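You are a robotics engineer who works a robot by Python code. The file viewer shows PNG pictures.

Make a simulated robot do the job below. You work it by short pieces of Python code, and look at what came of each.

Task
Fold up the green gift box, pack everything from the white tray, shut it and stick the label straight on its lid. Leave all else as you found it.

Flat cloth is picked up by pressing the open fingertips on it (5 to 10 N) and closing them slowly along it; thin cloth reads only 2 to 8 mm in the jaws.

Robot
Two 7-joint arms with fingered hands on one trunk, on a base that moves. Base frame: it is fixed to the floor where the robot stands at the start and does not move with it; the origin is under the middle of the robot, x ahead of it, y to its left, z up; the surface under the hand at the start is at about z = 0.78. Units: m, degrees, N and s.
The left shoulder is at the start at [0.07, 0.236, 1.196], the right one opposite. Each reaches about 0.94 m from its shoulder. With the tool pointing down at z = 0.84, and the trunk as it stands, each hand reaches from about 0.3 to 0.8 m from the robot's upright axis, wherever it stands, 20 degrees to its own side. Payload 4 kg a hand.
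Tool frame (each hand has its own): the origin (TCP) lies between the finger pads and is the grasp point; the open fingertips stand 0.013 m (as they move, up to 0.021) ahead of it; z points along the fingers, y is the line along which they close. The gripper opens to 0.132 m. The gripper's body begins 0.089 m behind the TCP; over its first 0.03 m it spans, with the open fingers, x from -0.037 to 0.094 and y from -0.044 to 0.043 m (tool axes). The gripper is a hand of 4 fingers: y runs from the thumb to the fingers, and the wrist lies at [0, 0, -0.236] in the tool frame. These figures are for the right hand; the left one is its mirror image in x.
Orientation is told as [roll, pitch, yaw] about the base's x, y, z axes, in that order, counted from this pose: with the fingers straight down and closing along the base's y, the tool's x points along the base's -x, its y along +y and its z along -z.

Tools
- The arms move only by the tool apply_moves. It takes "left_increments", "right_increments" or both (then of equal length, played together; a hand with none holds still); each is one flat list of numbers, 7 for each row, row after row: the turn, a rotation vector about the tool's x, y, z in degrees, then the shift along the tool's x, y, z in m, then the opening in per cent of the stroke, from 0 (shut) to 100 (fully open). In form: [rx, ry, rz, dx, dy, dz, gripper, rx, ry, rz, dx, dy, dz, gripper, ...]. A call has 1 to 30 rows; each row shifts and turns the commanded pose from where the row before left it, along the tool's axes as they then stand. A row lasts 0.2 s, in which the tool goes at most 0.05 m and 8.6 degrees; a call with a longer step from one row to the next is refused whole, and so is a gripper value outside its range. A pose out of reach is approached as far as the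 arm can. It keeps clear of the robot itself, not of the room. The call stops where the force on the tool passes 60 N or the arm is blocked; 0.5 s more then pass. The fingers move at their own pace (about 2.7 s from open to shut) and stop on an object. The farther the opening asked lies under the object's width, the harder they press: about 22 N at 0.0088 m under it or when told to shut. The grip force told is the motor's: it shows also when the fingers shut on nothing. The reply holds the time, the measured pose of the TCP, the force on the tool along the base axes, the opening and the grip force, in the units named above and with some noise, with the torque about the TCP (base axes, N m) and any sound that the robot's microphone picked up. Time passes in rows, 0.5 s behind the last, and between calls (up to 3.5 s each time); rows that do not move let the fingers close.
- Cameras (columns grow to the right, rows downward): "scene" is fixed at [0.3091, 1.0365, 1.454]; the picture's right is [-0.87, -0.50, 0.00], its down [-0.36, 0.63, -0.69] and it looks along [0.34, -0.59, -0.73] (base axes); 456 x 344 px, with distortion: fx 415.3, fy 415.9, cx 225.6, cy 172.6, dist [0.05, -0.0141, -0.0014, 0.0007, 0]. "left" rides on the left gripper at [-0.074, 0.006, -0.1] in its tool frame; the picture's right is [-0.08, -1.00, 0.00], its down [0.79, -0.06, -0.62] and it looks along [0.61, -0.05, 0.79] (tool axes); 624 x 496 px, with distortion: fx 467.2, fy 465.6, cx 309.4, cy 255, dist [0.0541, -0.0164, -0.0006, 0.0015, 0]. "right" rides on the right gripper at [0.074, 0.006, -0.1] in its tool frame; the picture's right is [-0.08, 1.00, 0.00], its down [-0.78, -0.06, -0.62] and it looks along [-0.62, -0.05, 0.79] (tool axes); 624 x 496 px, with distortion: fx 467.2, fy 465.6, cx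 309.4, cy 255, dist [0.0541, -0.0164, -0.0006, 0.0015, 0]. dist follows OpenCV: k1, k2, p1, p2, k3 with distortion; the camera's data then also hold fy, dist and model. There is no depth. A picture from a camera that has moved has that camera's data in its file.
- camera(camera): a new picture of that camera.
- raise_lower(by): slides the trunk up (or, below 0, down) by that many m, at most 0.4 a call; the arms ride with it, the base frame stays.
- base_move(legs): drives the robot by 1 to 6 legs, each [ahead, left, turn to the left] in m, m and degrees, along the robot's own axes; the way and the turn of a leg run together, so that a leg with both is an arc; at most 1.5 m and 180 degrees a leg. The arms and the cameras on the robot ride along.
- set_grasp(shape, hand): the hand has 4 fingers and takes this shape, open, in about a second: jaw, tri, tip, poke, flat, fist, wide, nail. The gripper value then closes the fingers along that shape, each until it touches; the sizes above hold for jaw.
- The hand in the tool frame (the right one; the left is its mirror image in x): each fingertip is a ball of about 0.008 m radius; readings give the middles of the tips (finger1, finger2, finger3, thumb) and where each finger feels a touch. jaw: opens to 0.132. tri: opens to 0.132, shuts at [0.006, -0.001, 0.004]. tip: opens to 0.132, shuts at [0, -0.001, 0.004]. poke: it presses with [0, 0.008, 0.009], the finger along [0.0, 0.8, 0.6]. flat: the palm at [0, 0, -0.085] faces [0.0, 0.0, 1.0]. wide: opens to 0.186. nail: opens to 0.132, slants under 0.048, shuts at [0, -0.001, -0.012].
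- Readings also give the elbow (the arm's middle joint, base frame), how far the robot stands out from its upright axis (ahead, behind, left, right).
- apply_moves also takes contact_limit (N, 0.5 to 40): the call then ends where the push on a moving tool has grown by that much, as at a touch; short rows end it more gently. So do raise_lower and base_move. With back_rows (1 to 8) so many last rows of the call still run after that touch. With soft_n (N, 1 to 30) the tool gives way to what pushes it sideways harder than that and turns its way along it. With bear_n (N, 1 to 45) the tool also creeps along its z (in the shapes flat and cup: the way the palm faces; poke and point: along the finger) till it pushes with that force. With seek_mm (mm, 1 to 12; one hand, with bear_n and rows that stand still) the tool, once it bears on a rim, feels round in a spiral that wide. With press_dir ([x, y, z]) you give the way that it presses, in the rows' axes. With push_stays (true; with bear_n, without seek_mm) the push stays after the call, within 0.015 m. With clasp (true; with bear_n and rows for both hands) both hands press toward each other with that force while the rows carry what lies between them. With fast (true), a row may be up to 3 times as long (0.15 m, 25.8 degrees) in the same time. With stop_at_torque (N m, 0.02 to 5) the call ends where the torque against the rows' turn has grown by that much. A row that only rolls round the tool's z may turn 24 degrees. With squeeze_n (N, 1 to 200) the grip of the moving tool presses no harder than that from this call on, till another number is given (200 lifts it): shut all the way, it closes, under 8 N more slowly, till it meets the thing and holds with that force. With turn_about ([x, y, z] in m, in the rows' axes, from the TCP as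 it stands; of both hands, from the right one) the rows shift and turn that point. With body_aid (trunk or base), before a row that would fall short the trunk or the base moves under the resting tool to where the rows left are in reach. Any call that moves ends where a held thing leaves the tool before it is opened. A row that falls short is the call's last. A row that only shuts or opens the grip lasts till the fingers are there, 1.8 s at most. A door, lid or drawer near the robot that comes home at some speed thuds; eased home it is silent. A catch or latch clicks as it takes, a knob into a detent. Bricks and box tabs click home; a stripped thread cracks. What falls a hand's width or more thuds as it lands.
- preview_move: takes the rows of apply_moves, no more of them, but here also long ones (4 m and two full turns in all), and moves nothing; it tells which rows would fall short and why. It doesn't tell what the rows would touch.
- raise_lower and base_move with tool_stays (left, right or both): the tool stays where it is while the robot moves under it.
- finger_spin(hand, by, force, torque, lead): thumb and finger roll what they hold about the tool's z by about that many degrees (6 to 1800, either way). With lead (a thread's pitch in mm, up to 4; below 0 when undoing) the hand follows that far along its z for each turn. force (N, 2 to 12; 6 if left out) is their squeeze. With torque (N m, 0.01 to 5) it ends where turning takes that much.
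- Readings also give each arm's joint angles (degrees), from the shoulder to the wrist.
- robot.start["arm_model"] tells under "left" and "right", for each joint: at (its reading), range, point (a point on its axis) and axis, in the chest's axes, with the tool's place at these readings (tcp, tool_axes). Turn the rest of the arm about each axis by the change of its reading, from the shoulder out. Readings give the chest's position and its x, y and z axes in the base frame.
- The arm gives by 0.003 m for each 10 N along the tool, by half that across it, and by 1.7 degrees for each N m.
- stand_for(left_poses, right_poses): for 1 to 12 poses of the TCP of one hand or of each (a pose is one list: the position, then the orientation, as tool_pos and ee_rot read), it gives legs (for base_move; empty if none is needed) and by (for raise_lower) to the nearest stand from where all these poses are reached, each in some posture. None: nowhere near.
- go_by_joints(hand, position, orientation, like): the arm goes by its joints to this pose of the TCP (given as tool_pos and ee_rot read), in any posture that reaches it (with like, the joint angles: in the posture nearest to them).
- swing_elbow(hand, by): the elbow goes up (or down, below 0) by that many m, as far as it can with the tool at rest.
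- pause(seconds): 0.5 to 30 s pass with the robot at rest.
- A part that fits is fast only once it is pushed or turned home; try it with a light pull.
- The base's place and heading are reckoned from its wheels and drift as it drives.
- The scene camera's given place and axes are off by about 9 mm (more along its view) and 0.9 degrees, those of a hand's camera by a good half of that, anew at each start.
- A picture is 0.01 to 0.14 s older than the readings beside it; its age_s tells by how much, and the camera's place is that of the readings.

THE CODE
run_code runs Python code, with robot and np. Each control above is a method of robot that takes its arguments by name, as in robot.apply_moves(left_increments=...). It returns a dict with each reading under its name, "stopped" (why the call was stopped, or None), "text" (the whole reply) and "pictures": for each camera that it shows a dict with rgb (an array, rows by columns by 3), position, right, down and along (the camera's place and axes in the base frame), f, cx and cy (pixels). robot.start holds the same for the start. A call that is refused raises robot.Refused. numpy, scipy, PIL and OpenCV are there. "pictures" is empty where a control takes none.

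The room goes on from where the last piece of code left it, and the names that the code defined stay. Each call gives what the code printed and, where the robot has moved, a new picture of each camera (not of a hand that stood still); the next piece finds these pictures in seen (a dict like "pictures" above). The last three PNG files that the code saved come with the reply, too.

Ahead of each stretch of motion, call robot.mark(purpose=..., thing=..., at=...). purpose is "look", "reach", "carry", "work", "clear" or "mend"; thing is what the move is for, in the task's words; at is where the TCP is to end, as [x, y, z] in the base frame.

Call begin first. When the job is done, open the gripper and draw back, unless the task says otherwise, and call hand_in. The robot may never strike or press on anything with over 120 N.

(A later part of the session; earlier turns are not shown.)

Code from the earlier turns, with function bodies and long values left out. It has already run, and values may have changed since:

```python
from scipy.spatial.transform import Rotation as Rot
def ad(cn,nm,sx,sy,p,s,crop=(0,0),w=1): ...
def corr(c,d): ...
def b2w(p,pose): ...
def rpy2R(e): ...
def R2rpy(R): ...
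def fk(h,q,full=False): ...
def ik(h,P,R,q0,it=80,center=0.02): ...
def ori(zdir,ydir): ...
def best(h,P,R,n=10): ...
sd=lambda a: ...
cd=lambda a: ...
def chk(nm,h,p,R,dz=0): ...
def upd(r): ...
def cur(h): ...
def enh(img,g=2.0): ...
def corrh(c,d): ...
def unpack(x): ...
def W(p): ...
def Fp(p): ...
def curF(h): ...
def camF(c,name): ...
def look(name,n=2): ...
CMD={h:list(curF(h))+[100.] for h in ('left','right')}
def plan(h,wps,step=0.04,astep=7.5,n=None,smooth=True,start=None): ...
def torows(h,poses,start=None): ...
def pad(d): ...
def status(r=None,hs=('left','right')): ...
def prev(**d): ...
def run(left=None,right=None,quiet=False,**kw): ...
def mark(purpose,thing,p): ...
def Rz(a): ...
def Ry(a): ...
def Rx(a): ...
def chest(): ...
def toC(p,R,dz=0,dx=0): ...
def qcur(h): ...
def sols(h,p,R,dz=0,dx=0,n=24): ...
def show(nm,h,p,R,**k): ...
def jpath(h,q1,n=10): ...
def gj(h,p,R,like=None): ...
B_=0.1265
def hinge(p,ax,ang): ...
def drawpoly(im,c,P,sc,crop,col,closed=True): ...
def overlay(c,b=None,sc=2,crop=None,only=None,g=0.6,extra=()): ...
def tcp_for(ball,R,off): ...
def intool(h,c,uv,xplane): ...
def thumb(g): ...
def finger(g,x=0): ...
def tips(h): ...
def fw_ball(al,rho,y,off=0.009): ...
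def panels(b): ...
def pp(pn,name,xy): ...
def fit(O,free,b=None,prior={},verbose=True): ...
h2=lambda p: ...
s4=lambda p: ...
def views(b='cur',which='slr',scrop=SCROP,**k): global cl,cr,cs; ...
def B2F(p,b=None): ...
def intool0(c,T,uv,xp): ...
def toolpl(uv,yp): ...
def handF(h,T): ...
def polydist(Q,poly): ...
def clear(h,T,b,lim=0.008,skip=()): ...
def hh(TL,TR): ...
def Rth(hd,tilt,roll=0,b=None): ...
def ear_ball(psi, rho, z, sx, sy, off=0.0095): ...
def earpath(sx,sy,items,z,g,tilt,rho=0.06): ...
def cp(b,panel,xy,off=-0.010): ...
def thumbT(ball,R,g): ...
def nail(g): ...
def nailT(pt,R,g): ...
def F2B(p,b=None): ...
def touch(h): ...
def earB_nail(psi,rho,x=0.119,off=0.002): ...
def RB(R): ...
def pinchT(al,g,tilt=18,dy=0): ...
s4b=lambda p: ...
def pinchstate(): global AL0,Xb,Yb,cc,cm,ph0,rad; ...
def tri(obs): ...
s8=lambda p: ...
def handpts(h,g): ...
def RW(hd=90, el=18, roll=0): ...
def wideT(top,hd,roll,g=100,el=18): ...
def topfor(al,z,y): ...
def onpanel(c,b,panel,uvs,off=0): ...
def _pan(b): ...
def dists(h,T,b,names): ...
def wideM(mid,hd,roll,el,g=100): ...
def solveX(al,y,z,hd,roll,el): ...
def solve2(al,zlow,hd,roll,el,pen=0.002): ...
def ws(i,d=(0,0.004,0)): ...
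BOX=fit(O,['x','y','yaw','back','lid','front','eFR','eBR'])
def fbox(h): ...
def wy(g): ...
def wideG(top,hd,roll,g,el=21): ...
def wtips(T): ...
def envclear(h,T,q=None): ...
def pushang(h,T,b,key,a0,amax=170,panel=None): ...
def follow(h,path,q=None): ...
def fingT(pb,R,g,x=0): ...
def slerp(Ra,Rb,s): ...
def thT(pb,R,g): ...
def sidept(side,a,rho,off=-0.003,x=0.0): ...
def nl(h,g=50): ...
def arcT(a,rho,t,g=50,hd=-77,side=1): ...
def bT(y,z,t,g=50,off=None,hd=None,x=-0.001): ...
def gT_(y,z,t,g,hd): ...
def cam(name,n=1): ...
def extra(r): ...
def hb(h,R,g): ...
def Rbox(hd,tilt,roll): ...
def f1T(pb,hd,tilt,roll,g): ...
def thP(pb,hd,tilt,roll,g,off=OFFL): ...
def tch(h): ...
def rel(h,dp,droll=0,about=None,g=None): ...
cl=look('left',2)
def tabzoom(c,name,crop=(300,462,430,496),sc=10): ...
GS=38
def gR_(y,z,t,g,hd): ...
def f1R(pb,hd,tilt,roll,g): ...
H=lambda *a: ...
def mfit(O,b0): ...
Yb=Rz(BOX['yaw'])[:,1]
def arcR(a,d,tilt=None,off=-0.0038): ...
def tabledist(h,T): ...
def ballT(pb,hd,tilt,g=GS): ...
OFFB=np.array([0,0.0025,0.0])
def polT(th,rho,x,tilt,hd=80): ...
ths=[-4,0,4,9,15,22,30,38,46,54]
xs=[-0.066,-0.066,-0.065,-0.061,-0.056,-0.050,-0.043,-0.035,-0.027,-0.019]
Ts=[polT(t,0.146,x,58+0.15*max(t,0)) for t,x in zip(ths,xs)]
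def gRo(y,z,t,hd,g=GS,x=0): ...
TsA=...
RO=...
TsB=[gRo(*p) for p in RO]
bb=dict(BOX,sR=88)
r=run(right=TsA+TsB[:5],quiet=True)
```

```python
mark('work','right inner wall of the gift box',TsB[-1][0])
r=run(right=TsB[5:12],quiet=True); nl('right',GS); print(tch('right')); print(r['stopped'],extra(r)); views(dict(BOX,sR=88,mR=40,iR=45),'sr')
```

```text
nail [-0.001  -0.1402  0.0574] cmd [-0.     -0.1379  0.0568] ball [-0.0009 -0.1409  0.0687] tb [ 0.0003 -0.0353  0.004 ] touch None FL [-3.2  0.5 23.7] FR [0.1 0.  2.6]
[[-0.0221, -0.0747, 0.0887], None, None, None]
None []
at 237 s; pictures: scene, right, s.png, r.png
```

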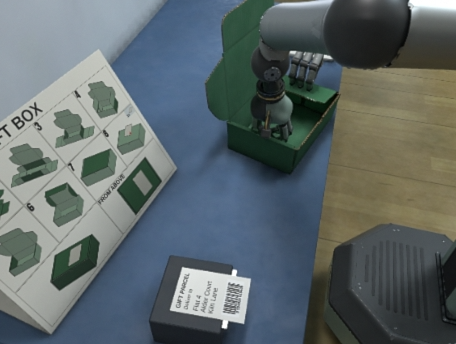

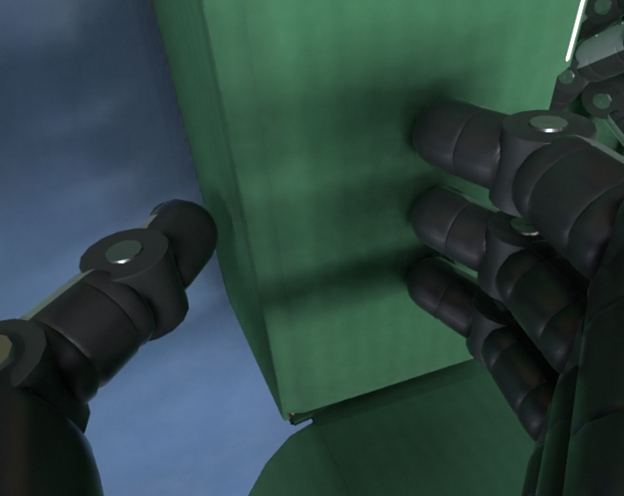

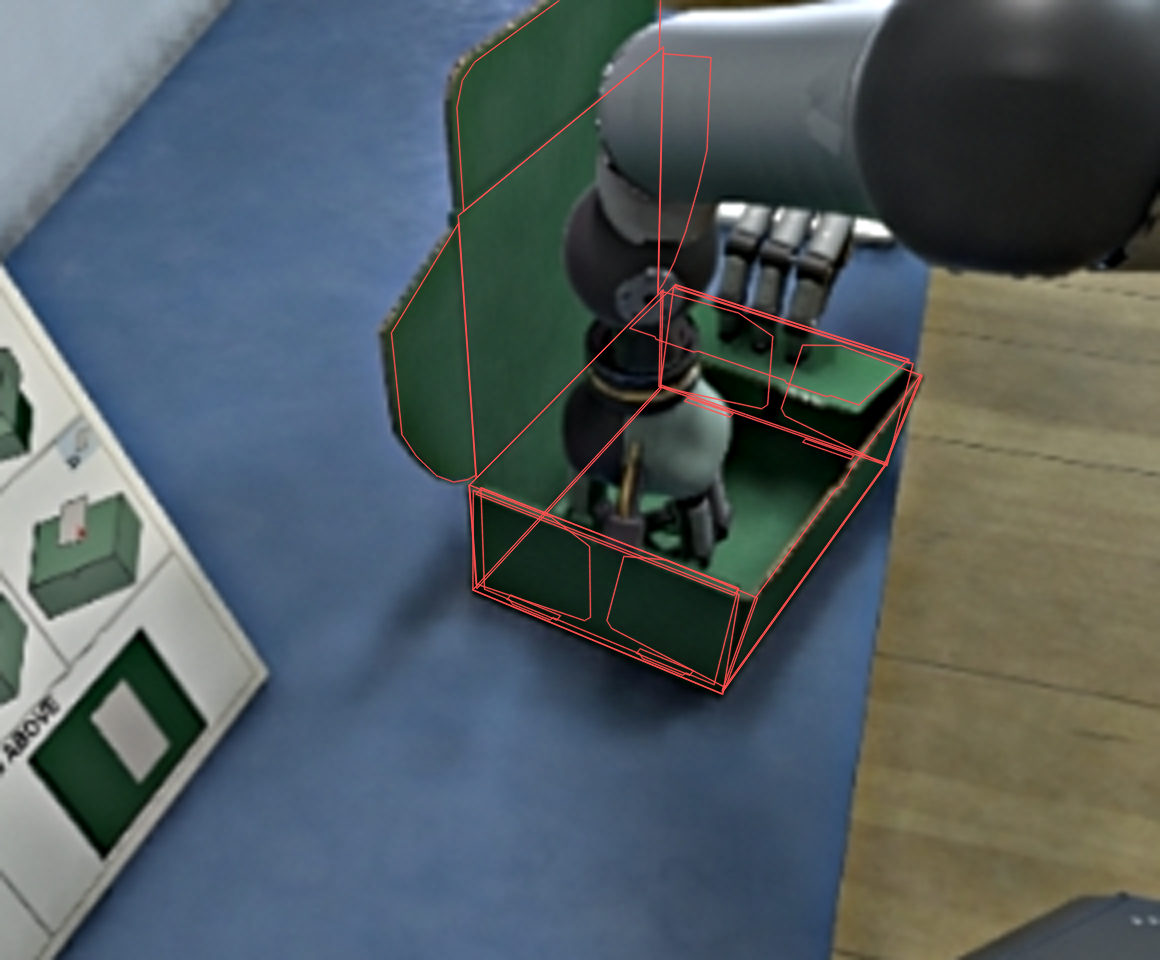

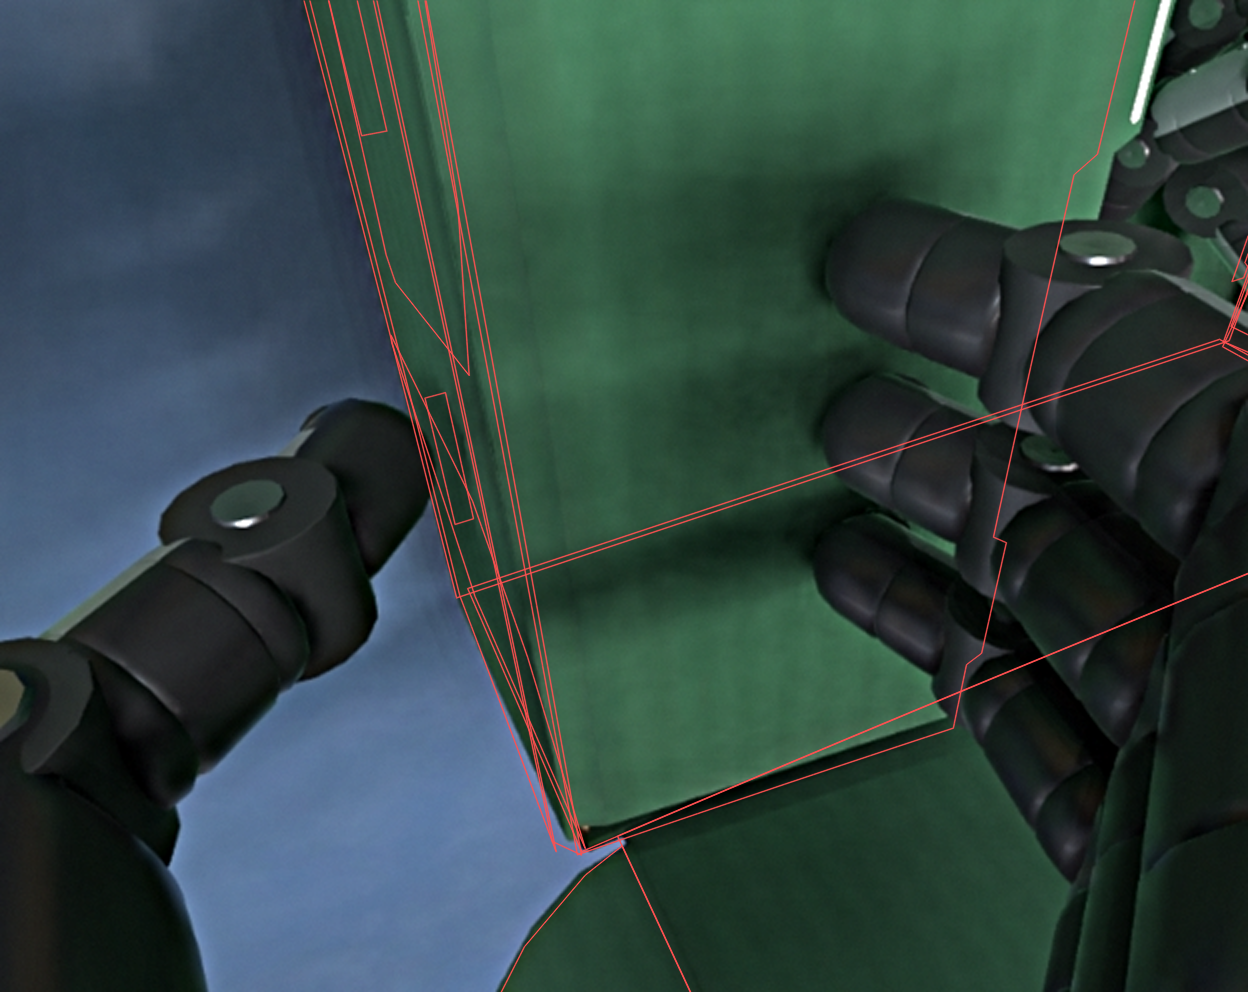

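```python
L=TsB[12:]+[gRo(0.139,z,0,90,g) for z,g in ((0.038,32),(0.034,28),(0.031,24),(0.029,20),(0.0275,16),(0.0265,12))]
r=run(right=L,quiet=True); print(F2B(tips('right')).round(4),fbox('left'),fbox('right'),extra(r),tch('right'),r['right_width'],np.round(r['right_joint angles']))
views(dict(BOX,sR=90,mR=85,iR=85,eFR=90,eBR=90),'slr'); tabzoom(cl,'l.png',crop=(200,390,350,450),sc=8)
```

```text
[[-0.0237 -0.0942  0.0245]
 [-0.0013 -0.0952  0.0243]
 [ 0.0229 -0.0941  0.0236]
 [-0.0002 -0.1407  0.0276]] [-1.6 -0.1 24.7] [-0.2  2.8 -0.9] [] [[-0.0237, -0.1021, 0.0224], [-0.0009, -0.1025, 0.0217], [0.0224, -0.102, 0.0229], None] 0.0314 [  98.   23. -113.  108.  -69.    1.   99.]
at 240 s; pictures: scene, right, s.png, r.png, l.png
```

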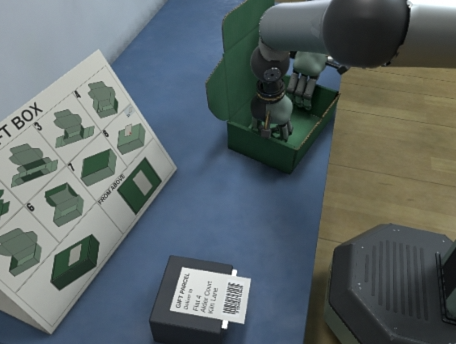

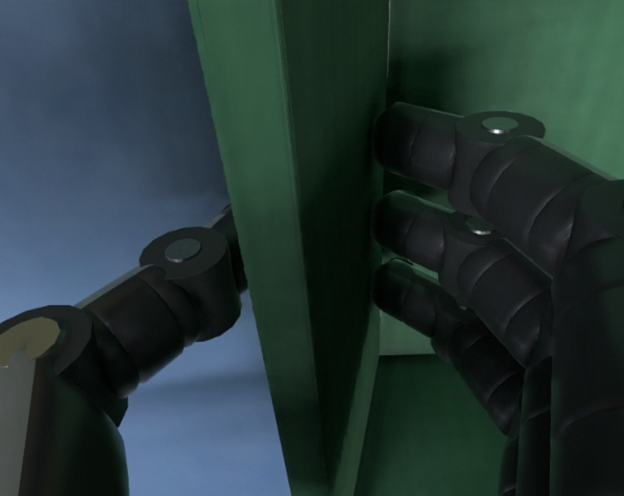

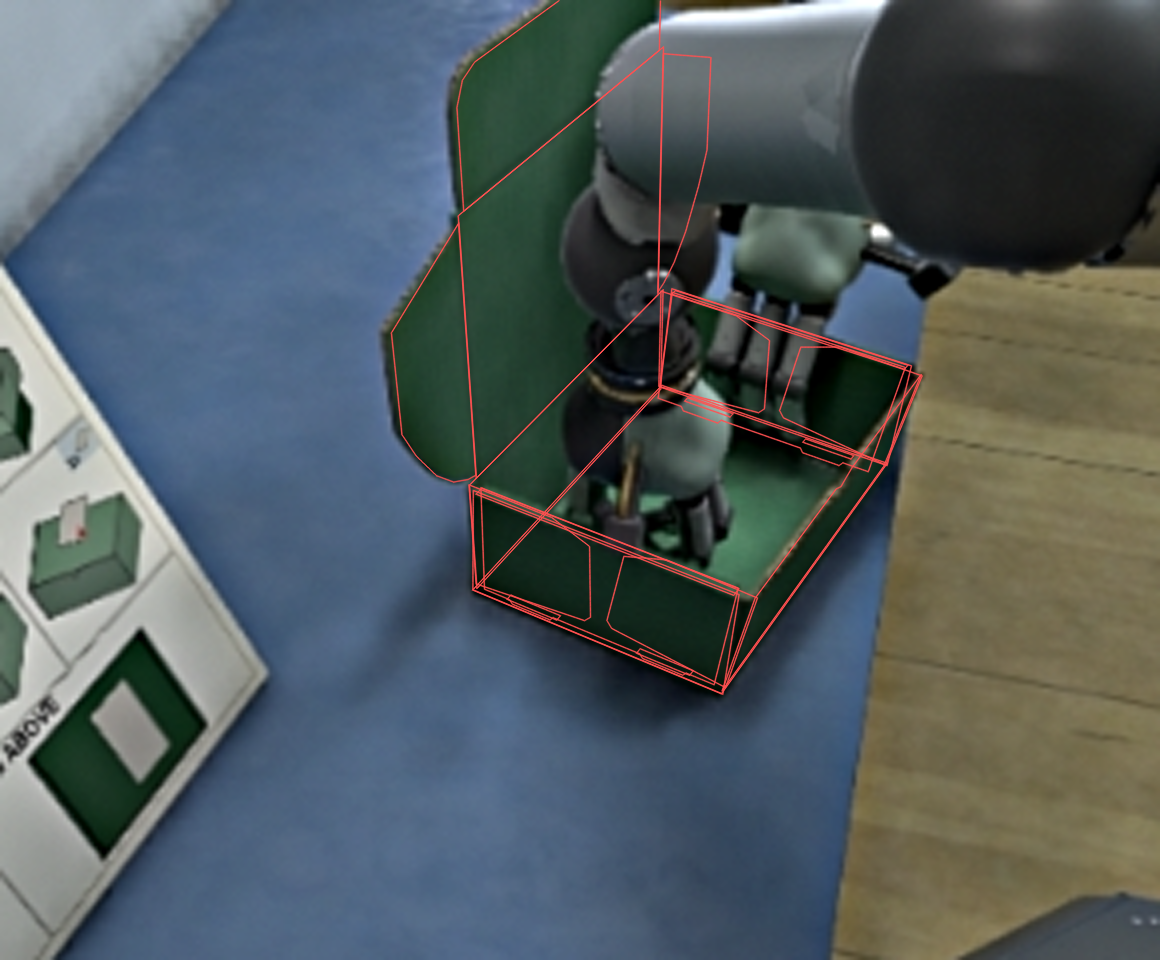

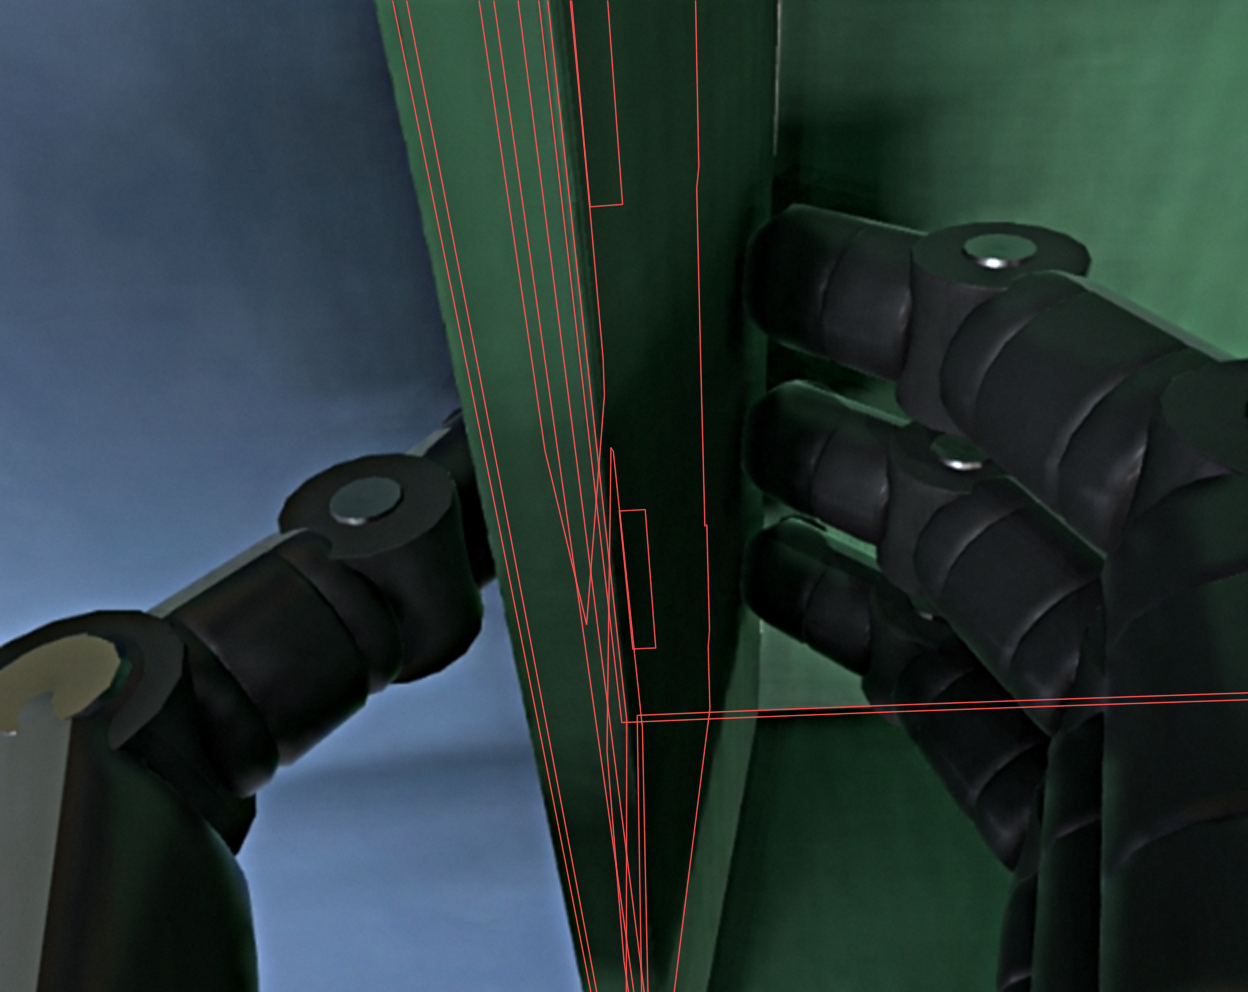

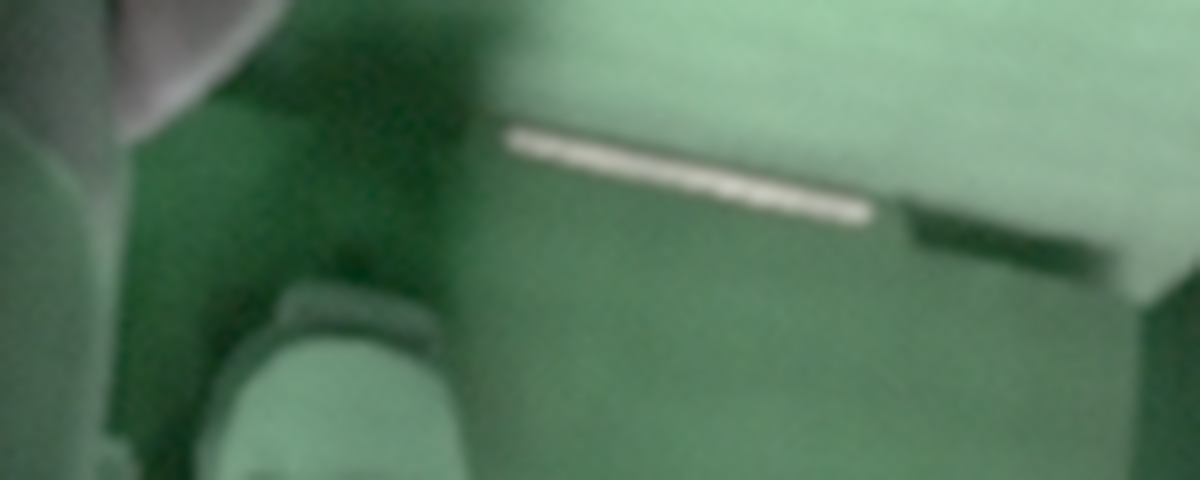

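```python
K_=[f1R((-0.024,0.102,0.025),86,4,-1,24),f1R((-0.024,0.106,0.028),75,14,-3,28),f1R((-0.02,0.106,0.044),55,27,-8,38),f1R((-0.014,0.107,0.052),32,37,-14,42),f1R((-0.011,0.109,0.053),12,37,-20,42),f1R((-0.010,0.110,0.050),6,35,-22,42)]
tr=plan('right',K_,step=0.012,astep=7)
bb=dict(BOX,sR=89,mR=90,iR=89,eFR=90,eBR=90)
for T,(q,e,a) in zip(tr,follow('right',tr)):
    print(F2B(T[0]+T[1]@finger(T[2],0.023)).round(3),F2B(T[0]+T[1]@thumb(T[2])).round(3),T[2],clear('right',T,bb,0.004,skip=('eFR','eBR')),hh(CMD['left'],T),q.round().astype(int).tolist(),'%.4f'%e)
prev(right=tr)
```

```text
[-0.024 -0.1    0.025] [ 0.002 -0.153  0.031] 28 [] f3prox-f1prox 89 [100, 18, -115, 104, -72, 5, 97] 0.0000
[-0.024 -0.104  0.026] [ 0.006 -0.154  0.037] 28 [] f3prox-f2prox 88 [102, 13, -117, 102, -74, 7, 94] 0.0000
[-0.025 -0.1    0.027] [ 0.012 -0.159  0.046] 38 [] f3prox-f2prox 81 [105, 8, -120, 101, -75, 9, 92] 0.0000
[-0.024 -0.103  0.033] [ 0.017 -0.156  0.057] 38 [] wrist-wrist 72 [107, 4, -122, 101, -76, 10, 90] 0.0000
[-0.022 -0.104  0.04 ] [ 0.023 -0.153  0.069] 38 [] wrist-wrist 64 [109, -1, -125, 101, -76, 10, 88] 0.0000
[-0.021 -0.104  0.044] [ 0.029 -0.151  0.08 ] 42 [] wrist-wrist 60 [111, -5, -126, 101, -77, 10, 86] 0.0000
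[-0.018 -0.105  0.048] [ 0.033 -0.146  0.088] 42 [] wrist-wrist 66 [113, -7, -127, 104, -76, 7, 86] 0.0000
[-0.016 -0.106  0.051] [ 0.037 -0.14   0.095] 42 [] f3prox-f3prox 67 [115, -10, -128, 106, -76, 4, 85] 0.0000
[-0.014 -0.107  0.052] [ 0.04  -0.135  0.099] 42 [] f3prox-f3prox 67 [116, -12, -129, 109, -76, 0, 85] 0.0000
[-0.013 -0.108  0.053] [ 0.044 -0.13   0.1  ] 42 ['iR:f1tip 4o'] f3prox-f3prox 69 [117, -10, -129, 113, -75, -6, 83] 0.0000
[-0.012 -0.109  0.053] [ 0.047 -0.126  0.1  ] 42 ['iR:f1tip 3o'] f3prox-f3prox 74 [117, -8, -129, 118, -73, -12, 80] 0.0000
[-0.01 -0.11  0.05] [ 0.051 -0.123  0.095] 42 ['iR:f1tip 1o'] f3prox-f3mid 79 [116, -3, -129, 121, -70, -18, 73] 0.0000
12 rows: every row is in reach
right fingertips at the last pose, as now bent (base frame): [[0.587, 0.141, 0.839], [0.596, 0.161, 0.844], [0.606, 0.181, 0.849], [0.621, 0.143, 0.867]]
at 240 s; pictures: scene
```

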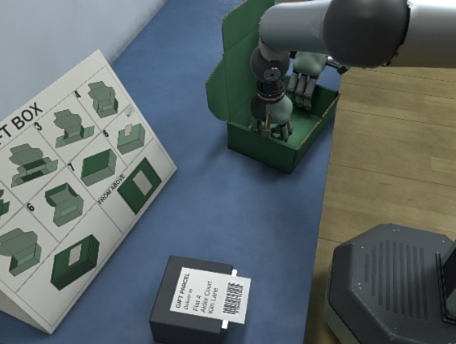

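```python
PK=np.array([(-0.024,0.094,0.0245,90,0,0,24),(-0.024,0.102,0.025,86,4,-1,24),(-0.024,0.106,0.028,75,14,-3,28),(-0.02,0.106,0.042,55,27,-8,38),(-0.014,0.107,0.050,32,37,-14,42),(-0.011,0.109,0.052,12,37,-20,42),(-0.010,0.110,0.050,6,35,-22,42)])
def interpP(PK,ss): return [np.array([np.interp(s,np.arange(len(PK)),PK[:,j]) for j in range(PK.shape[1])]) for s in ss]
ss=[1,1.5,2,2.33,2.67,3,3.33,3.67,4,4.33,4.67,5,6]
tr=[f1R(p[:3],*p[3:]) for p in interpP(PK,ss)]
print([round(np.degrees(Rot.from_matrix(a[1].T@b[1]).magnitude()),1) for a,b in zip([CMD['right']]+tr,tr)])
```

```text
[np.float64(5.0), np.float64(6.7), np.float64(6.7), np.float64(6.6), np.float64(6.9), np.float64(6.7), np.float64(6.8), np.float64(7.1), np.float64(6.9), np.float64(5.2), np.float64(5.3), np.float64(5.2), np.float64(5.0)]
at 240 s; pictures: none, as the robot has not moved
```

```python
mark('work','top of the right inner wall',tr[-1][0])
r=run(right=tr,quiet=True); print(F2B(tips('right')).round(4),fbox('left'),fbox('right'),r['stopped'],extra(r),tch('right'),r['right_width'],np.round(r['right_joint angles']))
views(bb,'slr'); tabzoom(cl,'l.png',crop=(200,390,350,450),sc=8)
```

```text
[[-0.016  -0.106   0.0489]
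 [-0.005  -0.0863  0.0554]
 [ 0.0047 -0.0664  0.0601]
 [ 0.0456 -0.1206  0.0952]] [-1.7 -1.7 22.8] [-3.5  9.6  2.9] None [] [[-0.015, -0.1092, 0.0418], None, None, None] 0.0568 [ 118.   -5. -131.  121.  -67.  -17.   76.]
at 243 s; pictures: scene, right, s.png, r.png, l.png
```

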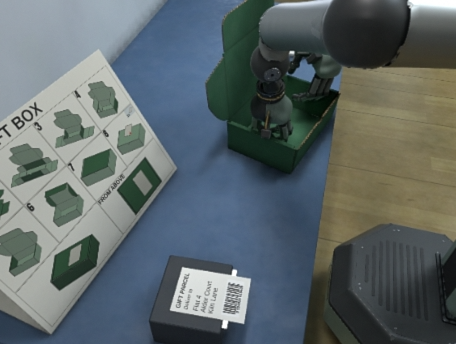

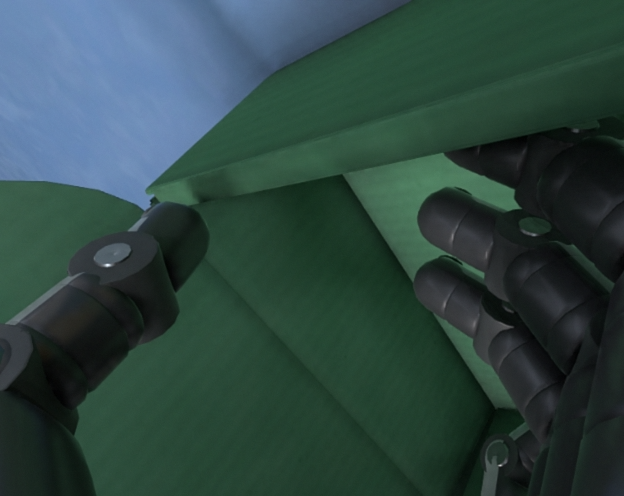

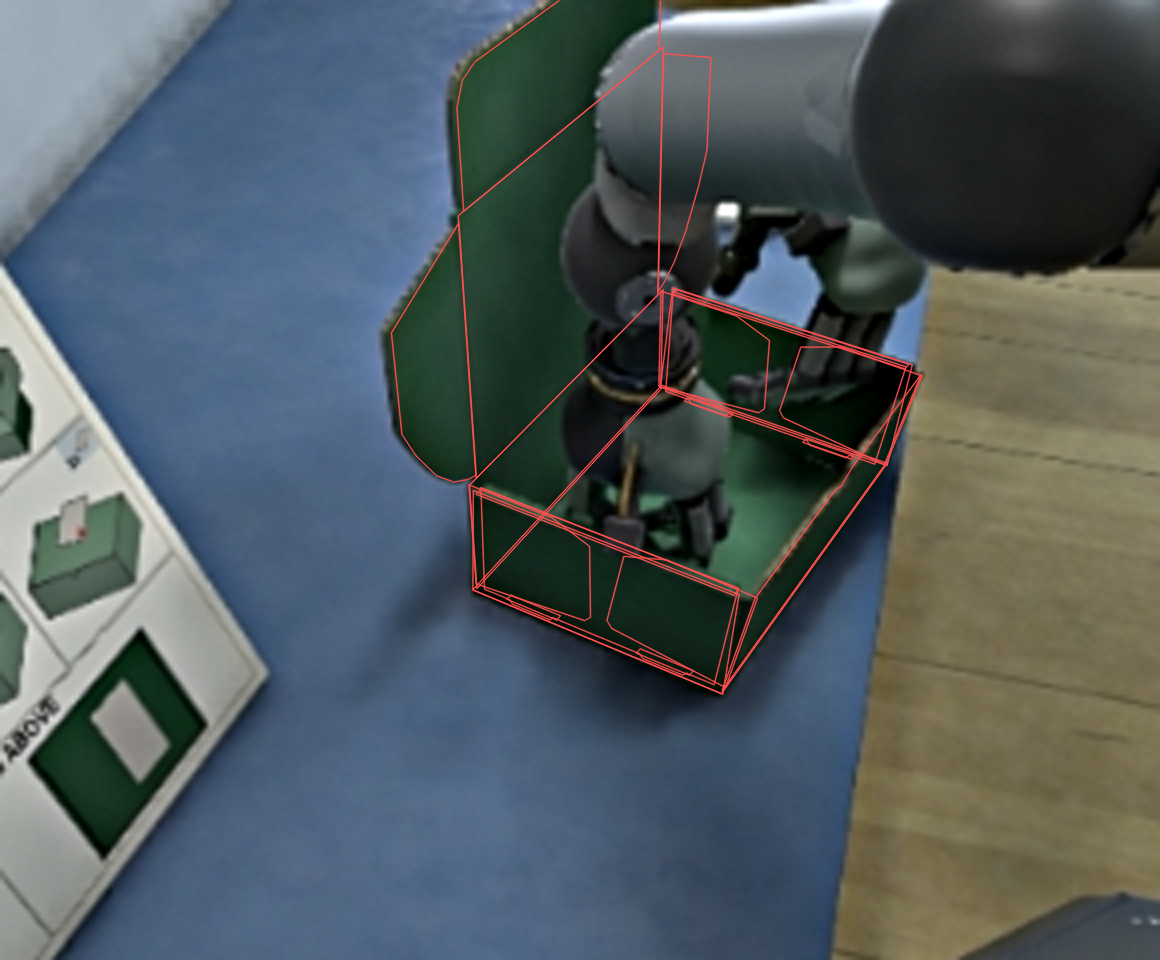

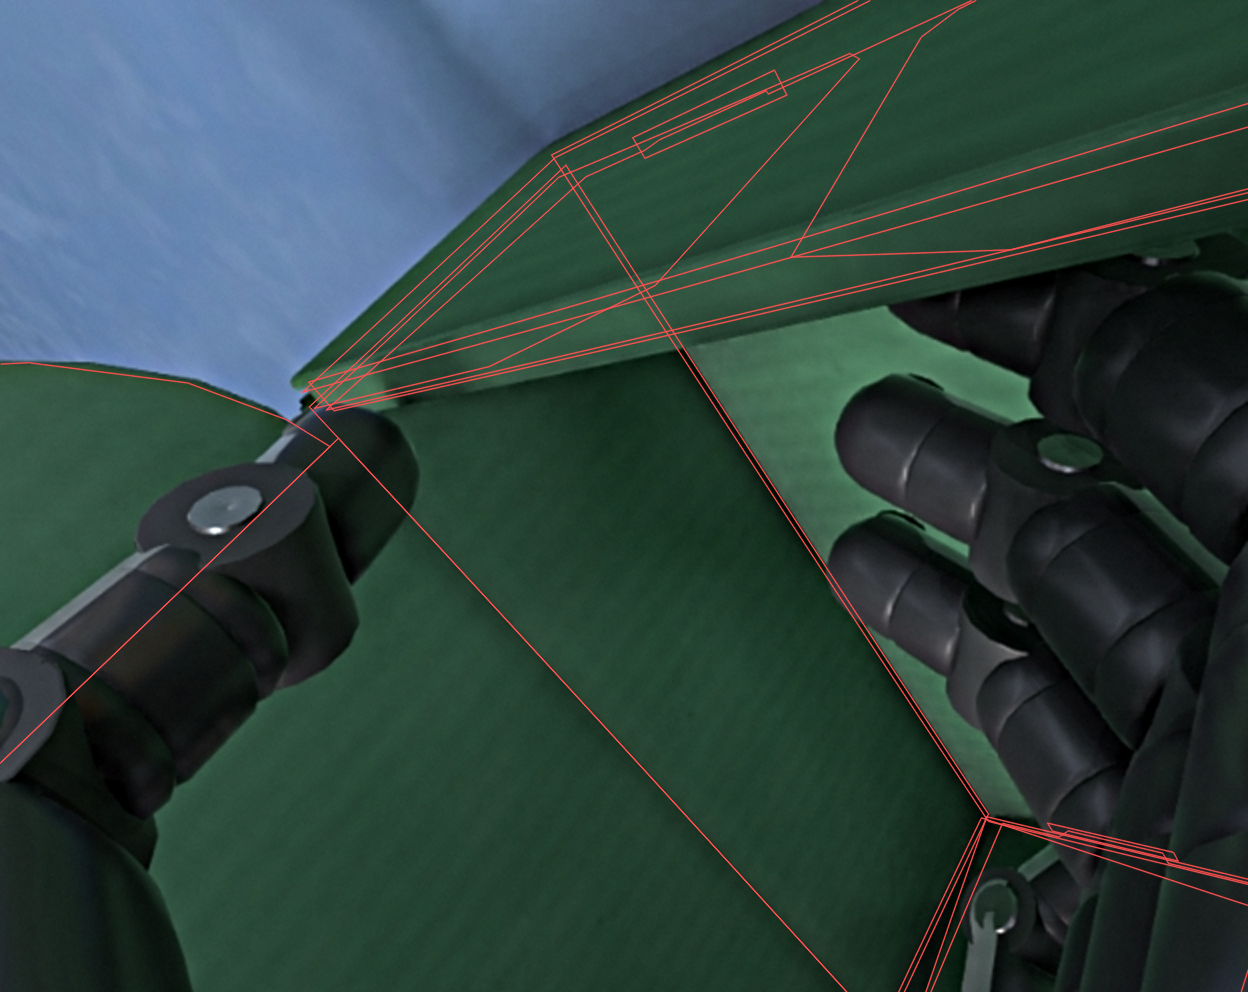

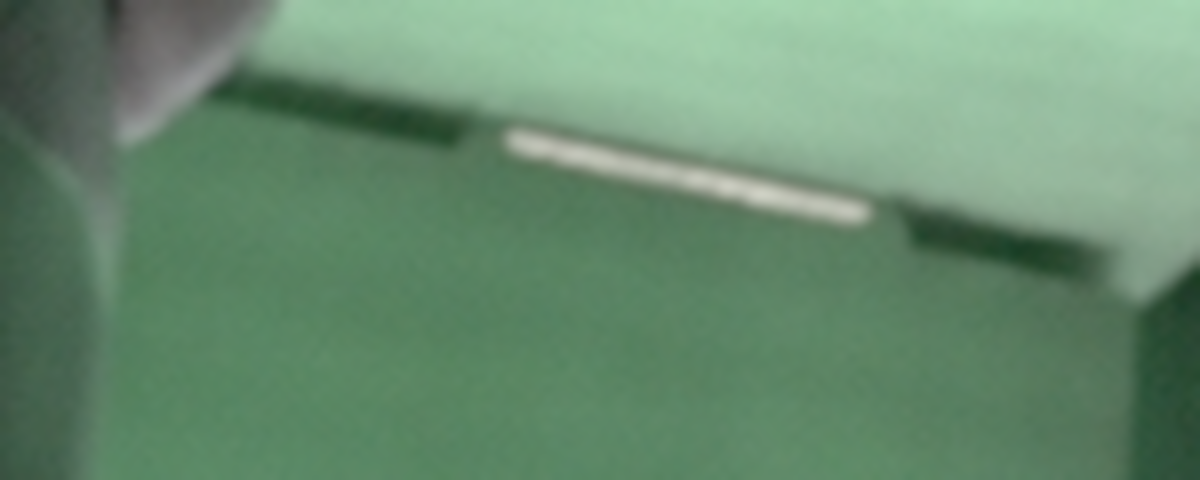

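```python
PK2=np.array([(-0.010,0.110,0.050,6,35,-22,42),(-0.012,0.103,0.051,12,37,-20,42),(-0.015,0.100,0.048,32,37,-14,42),(-0.02,0.098,0.040,55,27,-8,38),(-0.024,0.094,0.028,75,14,-3,33),(-0.024,0.091,0.022,86,4,-1,32),(-0.023,0.091,0.020,90,0,0,32)])
ss=[1,1.33,1.67,2,2.33,2.67,3,3.33,3.67,4,4.5,5,6]
tr=[f1R(p[:3],*p[3:]) for p in interpP(PK2,ss)]
for T in tr: print(F2B(T[0]).round(3),F2B(T[0]+T[1]@thumb(T[2])).round(3),clear('right',T,dict(BOX,sR=87,mR=85,iR=81),0.003,skip=('eFR','eBR')))
mark('mend','right inner wall of the gift box',tr[-1][0])
r=run(right=tr,quiet=True); print(F2B(tips('right')).round(4),fbox('left'),fbox('right'),r['stopped'],extra(r),tch('right'),r['right_width'])
p,R,g=CMD['right']; p=B2F((0,-0.1205,0.025))
mark('work','right inner wall of the gift box',p)
r=run(right=[(p,R,0)]*7,quiet=True,squeeze_n=200); print(F2B(tips('right')).round(4),fbox('left'),fbox('right'),r['stopped'],extra(r),tch('right'),r['right_width'],r['right_grasp_force'])
views(bb,'lr'); tabzoom(cl,'l.png',crop=(200,390,350,450),sc=8)
```

```text
[ 0.019 -0.1    0.08 ] [ 0.047 -0.119  0.098] []
[ 0.019 -0.101  0.079] [ 0.044 -0.122  0.097] []
[ 0.018 -0.103  0.077] [ 0.042 -0.125  0.096] []
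[ 0.017 -0.104  0.076] [ 0.039 -0.128  0.095] []
[ 0.016 -0.106  0.071] [ 0.036 -0.133  0.088] ['sR:thtip 2o', 'mR:thtip 2o']
[ 0.014 -0.109  0.066] [ 0.032 -0.137  0.08 ] ['sR:thtip -1o', 'mR:thtip -1o']
[ 0.012 -0.112  0.061] [ 0.027 -0.142  0.073] ['sR:thtip 1o', 'mR:thtip 1o']
[ 0.01  -0.114  0.054] [ 0.022 -0.144  0.063] ['sR:thdist 2o', 'mR:thdist 2o']
[ 0.007 -0.115  0.047] [ 0.017 -0.146  0.053] []
[ 0.004 -0.116  0.04 ] [ 0.011 -0.147  0.044] []
[ 0.002 -0.118  0.035] [ 0.007 -0.149  0.036] []
[ 0.    -0.118  0.029] [ 0.002 -0.15   0.027] []
[ 0.    -0.12   0.025] [ 0.    -0.151  0.021] []
[[-0.0245 -0.093   0.0175]
 [-0.0017 -0.093   0.0173]
 [ 0.0221 -0.0928  0.0173]
 [-0.0015 -0.1525  0.0191]] [-2.4 -0.9 24.1] [1.3 1.7 0.6] None [] [[-0.0241, -0.0997, 0.0151], [-0.0011, -0.0992, 0.0154], [0.0216, -0.0995, 0.0153], None] 0.0439
[[-2.310e-02 -1.064e-01  1.570e-02]
 [ 6.000e-04 -1.066e-01  1.540e-02]
 [ 2.320e-02 -1.063e-01  1.570e-02]
 [-1.000e-04 -1.318e-01  1.780e-02]] [-2.5  0.8 23.7] [-0.3 -7.  -0.1] None [] [[-0.0236, -0.1139, 0.0157], [-0.0002, -0.1135, 0.0153], [0.0226, -0.113, 0.0156], [-0.0012, -0.1268, 0.0185]] 0.0159 21.7
at 250 s; pictures: scene, right, r.png, l.png
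```

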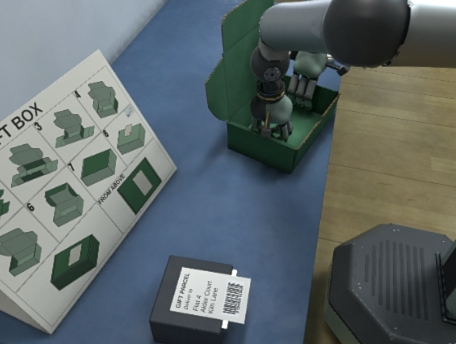

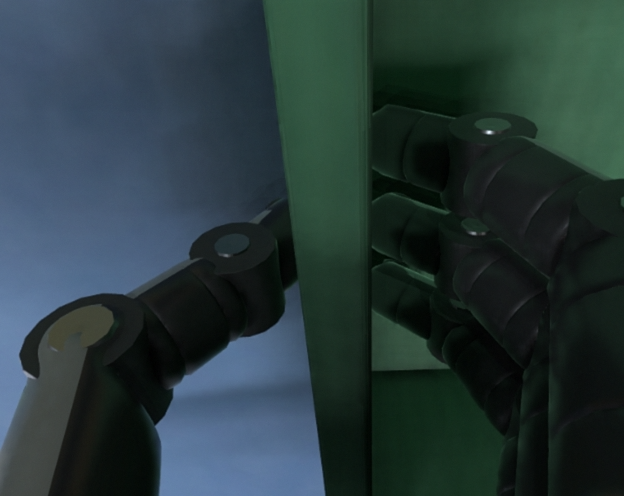

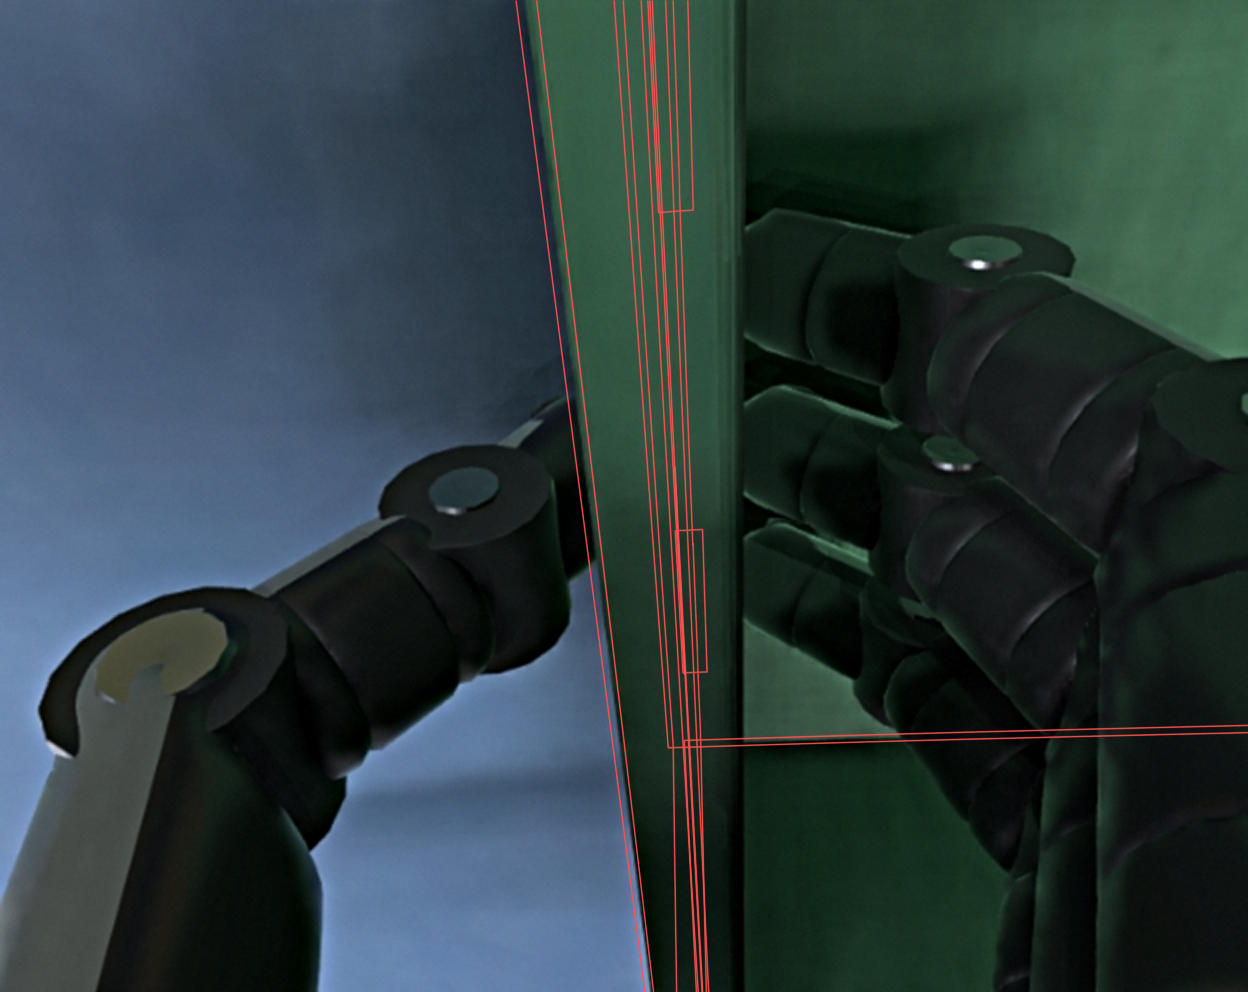

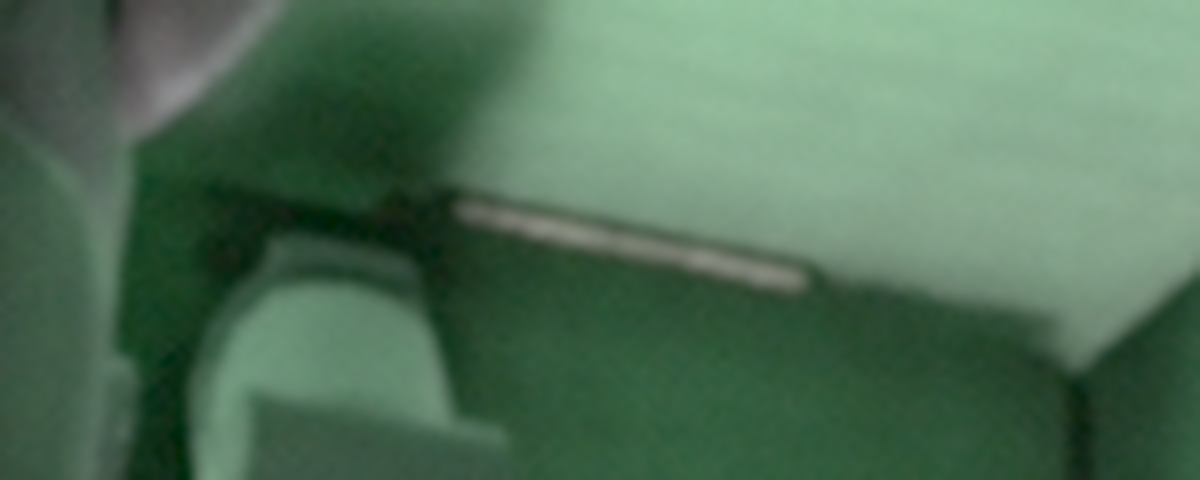

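```python
p,R,g=CMD['right']
r=run(right=[(p-Yb*y+[0,0,dz],R,0) for y,dz in ((0.002,0),(0.004,0.0003),(0.006,0.0006),(0.0075,0.001),(0.0075,0.001),(0.0075,0.001))],quiet=True); print(F2B(tips('right')).round(4),fbox('left'),fbox('right'),r['stopped'],extra(r),tch('right'),r['right_width'],r['right_grasp_force'])
cl=look('left',4); tabzoom(cl,'l.png',crop=(200,390,350,450),sc=8)
```

```text
[[-0.0245 -0.111   0.0173]
 [-0.0007 -0.1104  0.0171]
 [ 0.0214 -0.1115  0.0171]
 [-0.0012 -0.1322  0.02  ]] [-2.5 -0.8 25. ] [ 0.8 -1.6 -1. ] None [] [[-0.0241, -0.1171, 0.017], [-0.002, -0.1166, 0.0171], [0.0217, -0.1165, 0.0169], [-0.0013, -0.1265, 0.0209]] 0.0116 22.2
at 252 s; pictures: scene, right, l.png
```

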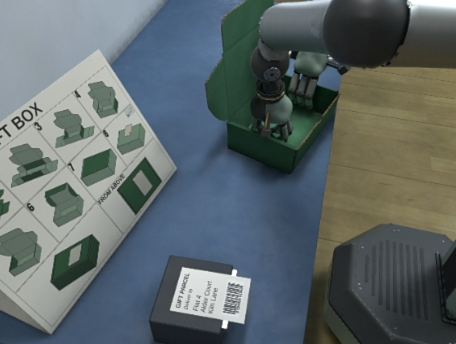

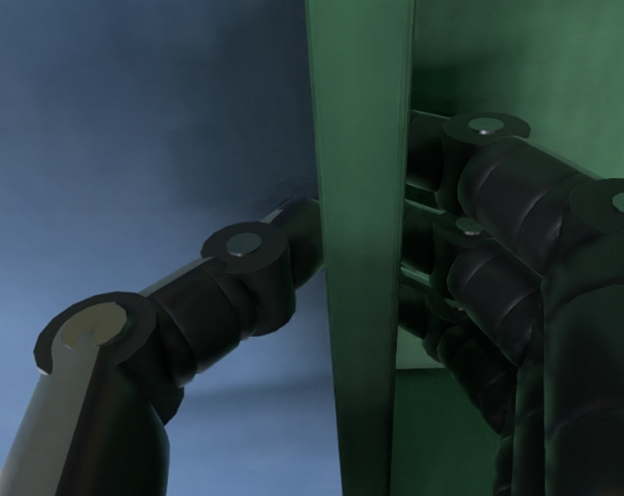

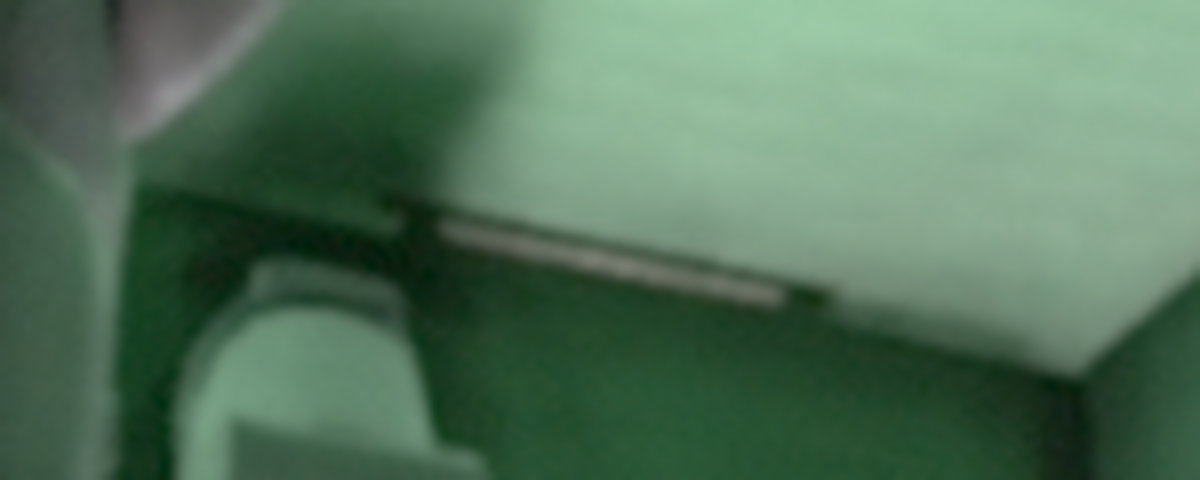

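```python
p,R,g=CMD['right']
r=run(right=[(p-Yb*y-[0,0,dz],R,0) for y,dz in ((0.001,0.0015),(0.002,0.003),(0.003,0.0045),(0.003,0.006),(0.003,0.007),(0.003,0.007),(0.003,0.007))],quiet=True); print(F2B(tips('right')).round(4),fbox('left'),fbox('right'),r['stopped'],extra(r),tch('right'),r['right_width'],r['right_grasp_force'])
cl=look('left',4); tabzoom(cl,'l.png',crop=(200,390,350,450),sc=8)
```

```text
[[-0.0228 -0.1114  0.0159]
 [ 0.0011 -0.1107  0.0158]
 [ 0.0232 -0.1119  0.0158]
 [ 0.0003 -0.1336  0.018 ]] [-1.3 -0.5 23.4] [-0.4  0.9  7.1] None [] [[-0.0224, -0.118, 0.0169], [0.0004, -0.1173, 0.0165], [0.0232, -0.1172, 0.0166], [0.0009, -0.126, 0.0181]] 0.0103 21.3
at 253 s; pictures: scene, l.png
```

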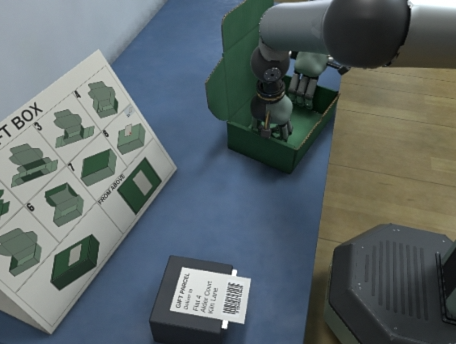

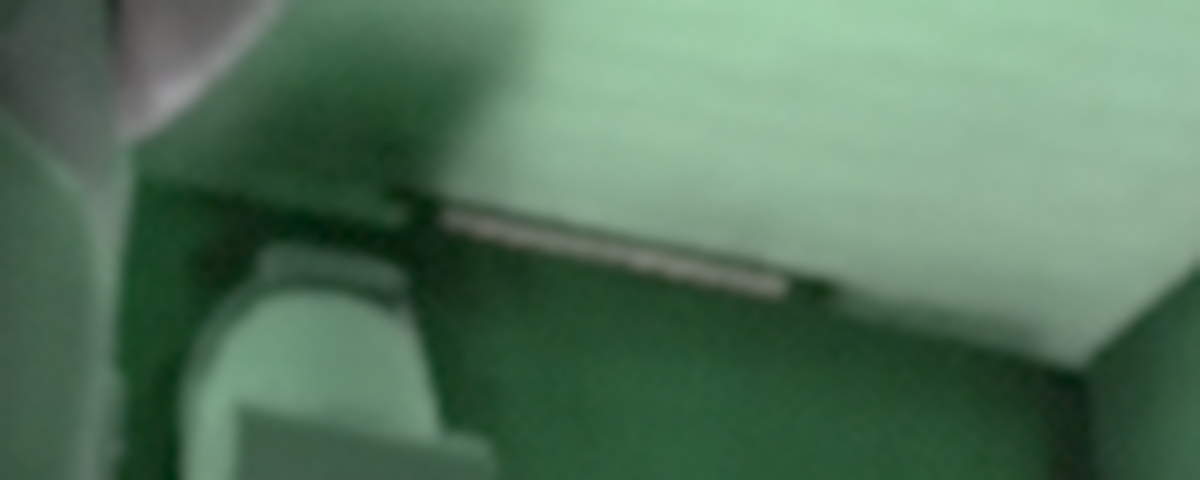

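```python
PK3=np.array([(-0.023,0.113,0.016,90,0,0,12),(-0.023,0.111,0.019,89,1,0,19),(-0.024,0.110,0.023,85,5,-1,24),(-0.024,0.109,0.028,75,14,-3,28),(-0.02,0.109,0.042,55,27,-8,38),(-0.014,0.109,0.050,32,37,-14,42),(-0.011,0.110,0.052,12,37,-20,42),(-0.010,0.111,0.050,6,35,-22,42)])
ss=[0,1,2,2.5,3,3.33,3.67,4,4.33,4.67,5,5.33,5.67,6,7]
tr=[f1R(p[:3],*p[3:]) for p in interpP(PK3,ss)]
print(F2B(CMD['right'][0]).round(4),[F2B(T[0]).round(4) for T in tr[:3]])
mark('work','top of the right inner wall',tr[-1][0])
r=run(right=tr,quiet=True); print(F2B(tips('right')).round(4),fbox('left'),fbox('right'),r['stopped'],extra(r),tch('right'),r['right_width'],np.round(r['right_joint angles']))
views(bb,'r'); cl=look('left',4); tabzoom(cl,'l.png',crop=(200,390,350,450),sc=8)
```

```text
[ 0.    -0.131  0.019] [array([-0.    , -0.1289,  0.021 ]), array([ 0.0004, -0.131 ,  0.0244]), array([ 0.0006, -0.1317,  0.0301])]
[[-0.0145 -0.1109  0.0474]
 [-0.0032 -0.0912  0.0541]
 [ 0.0071 -0.0718  0.0592]
 [ 0.0498 -0.1242  0.0939]] [-0.9 -2.3 23. ] [-0.8  2.1  1.3] None [] [[-0.0137, -0.118, 0.0469], None, None, None] 0.0568 [ 120.   -5. -132.  122.  -66.  -17.   75.]
at 257 s; pictures: scene, right, r.png, l.png
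```

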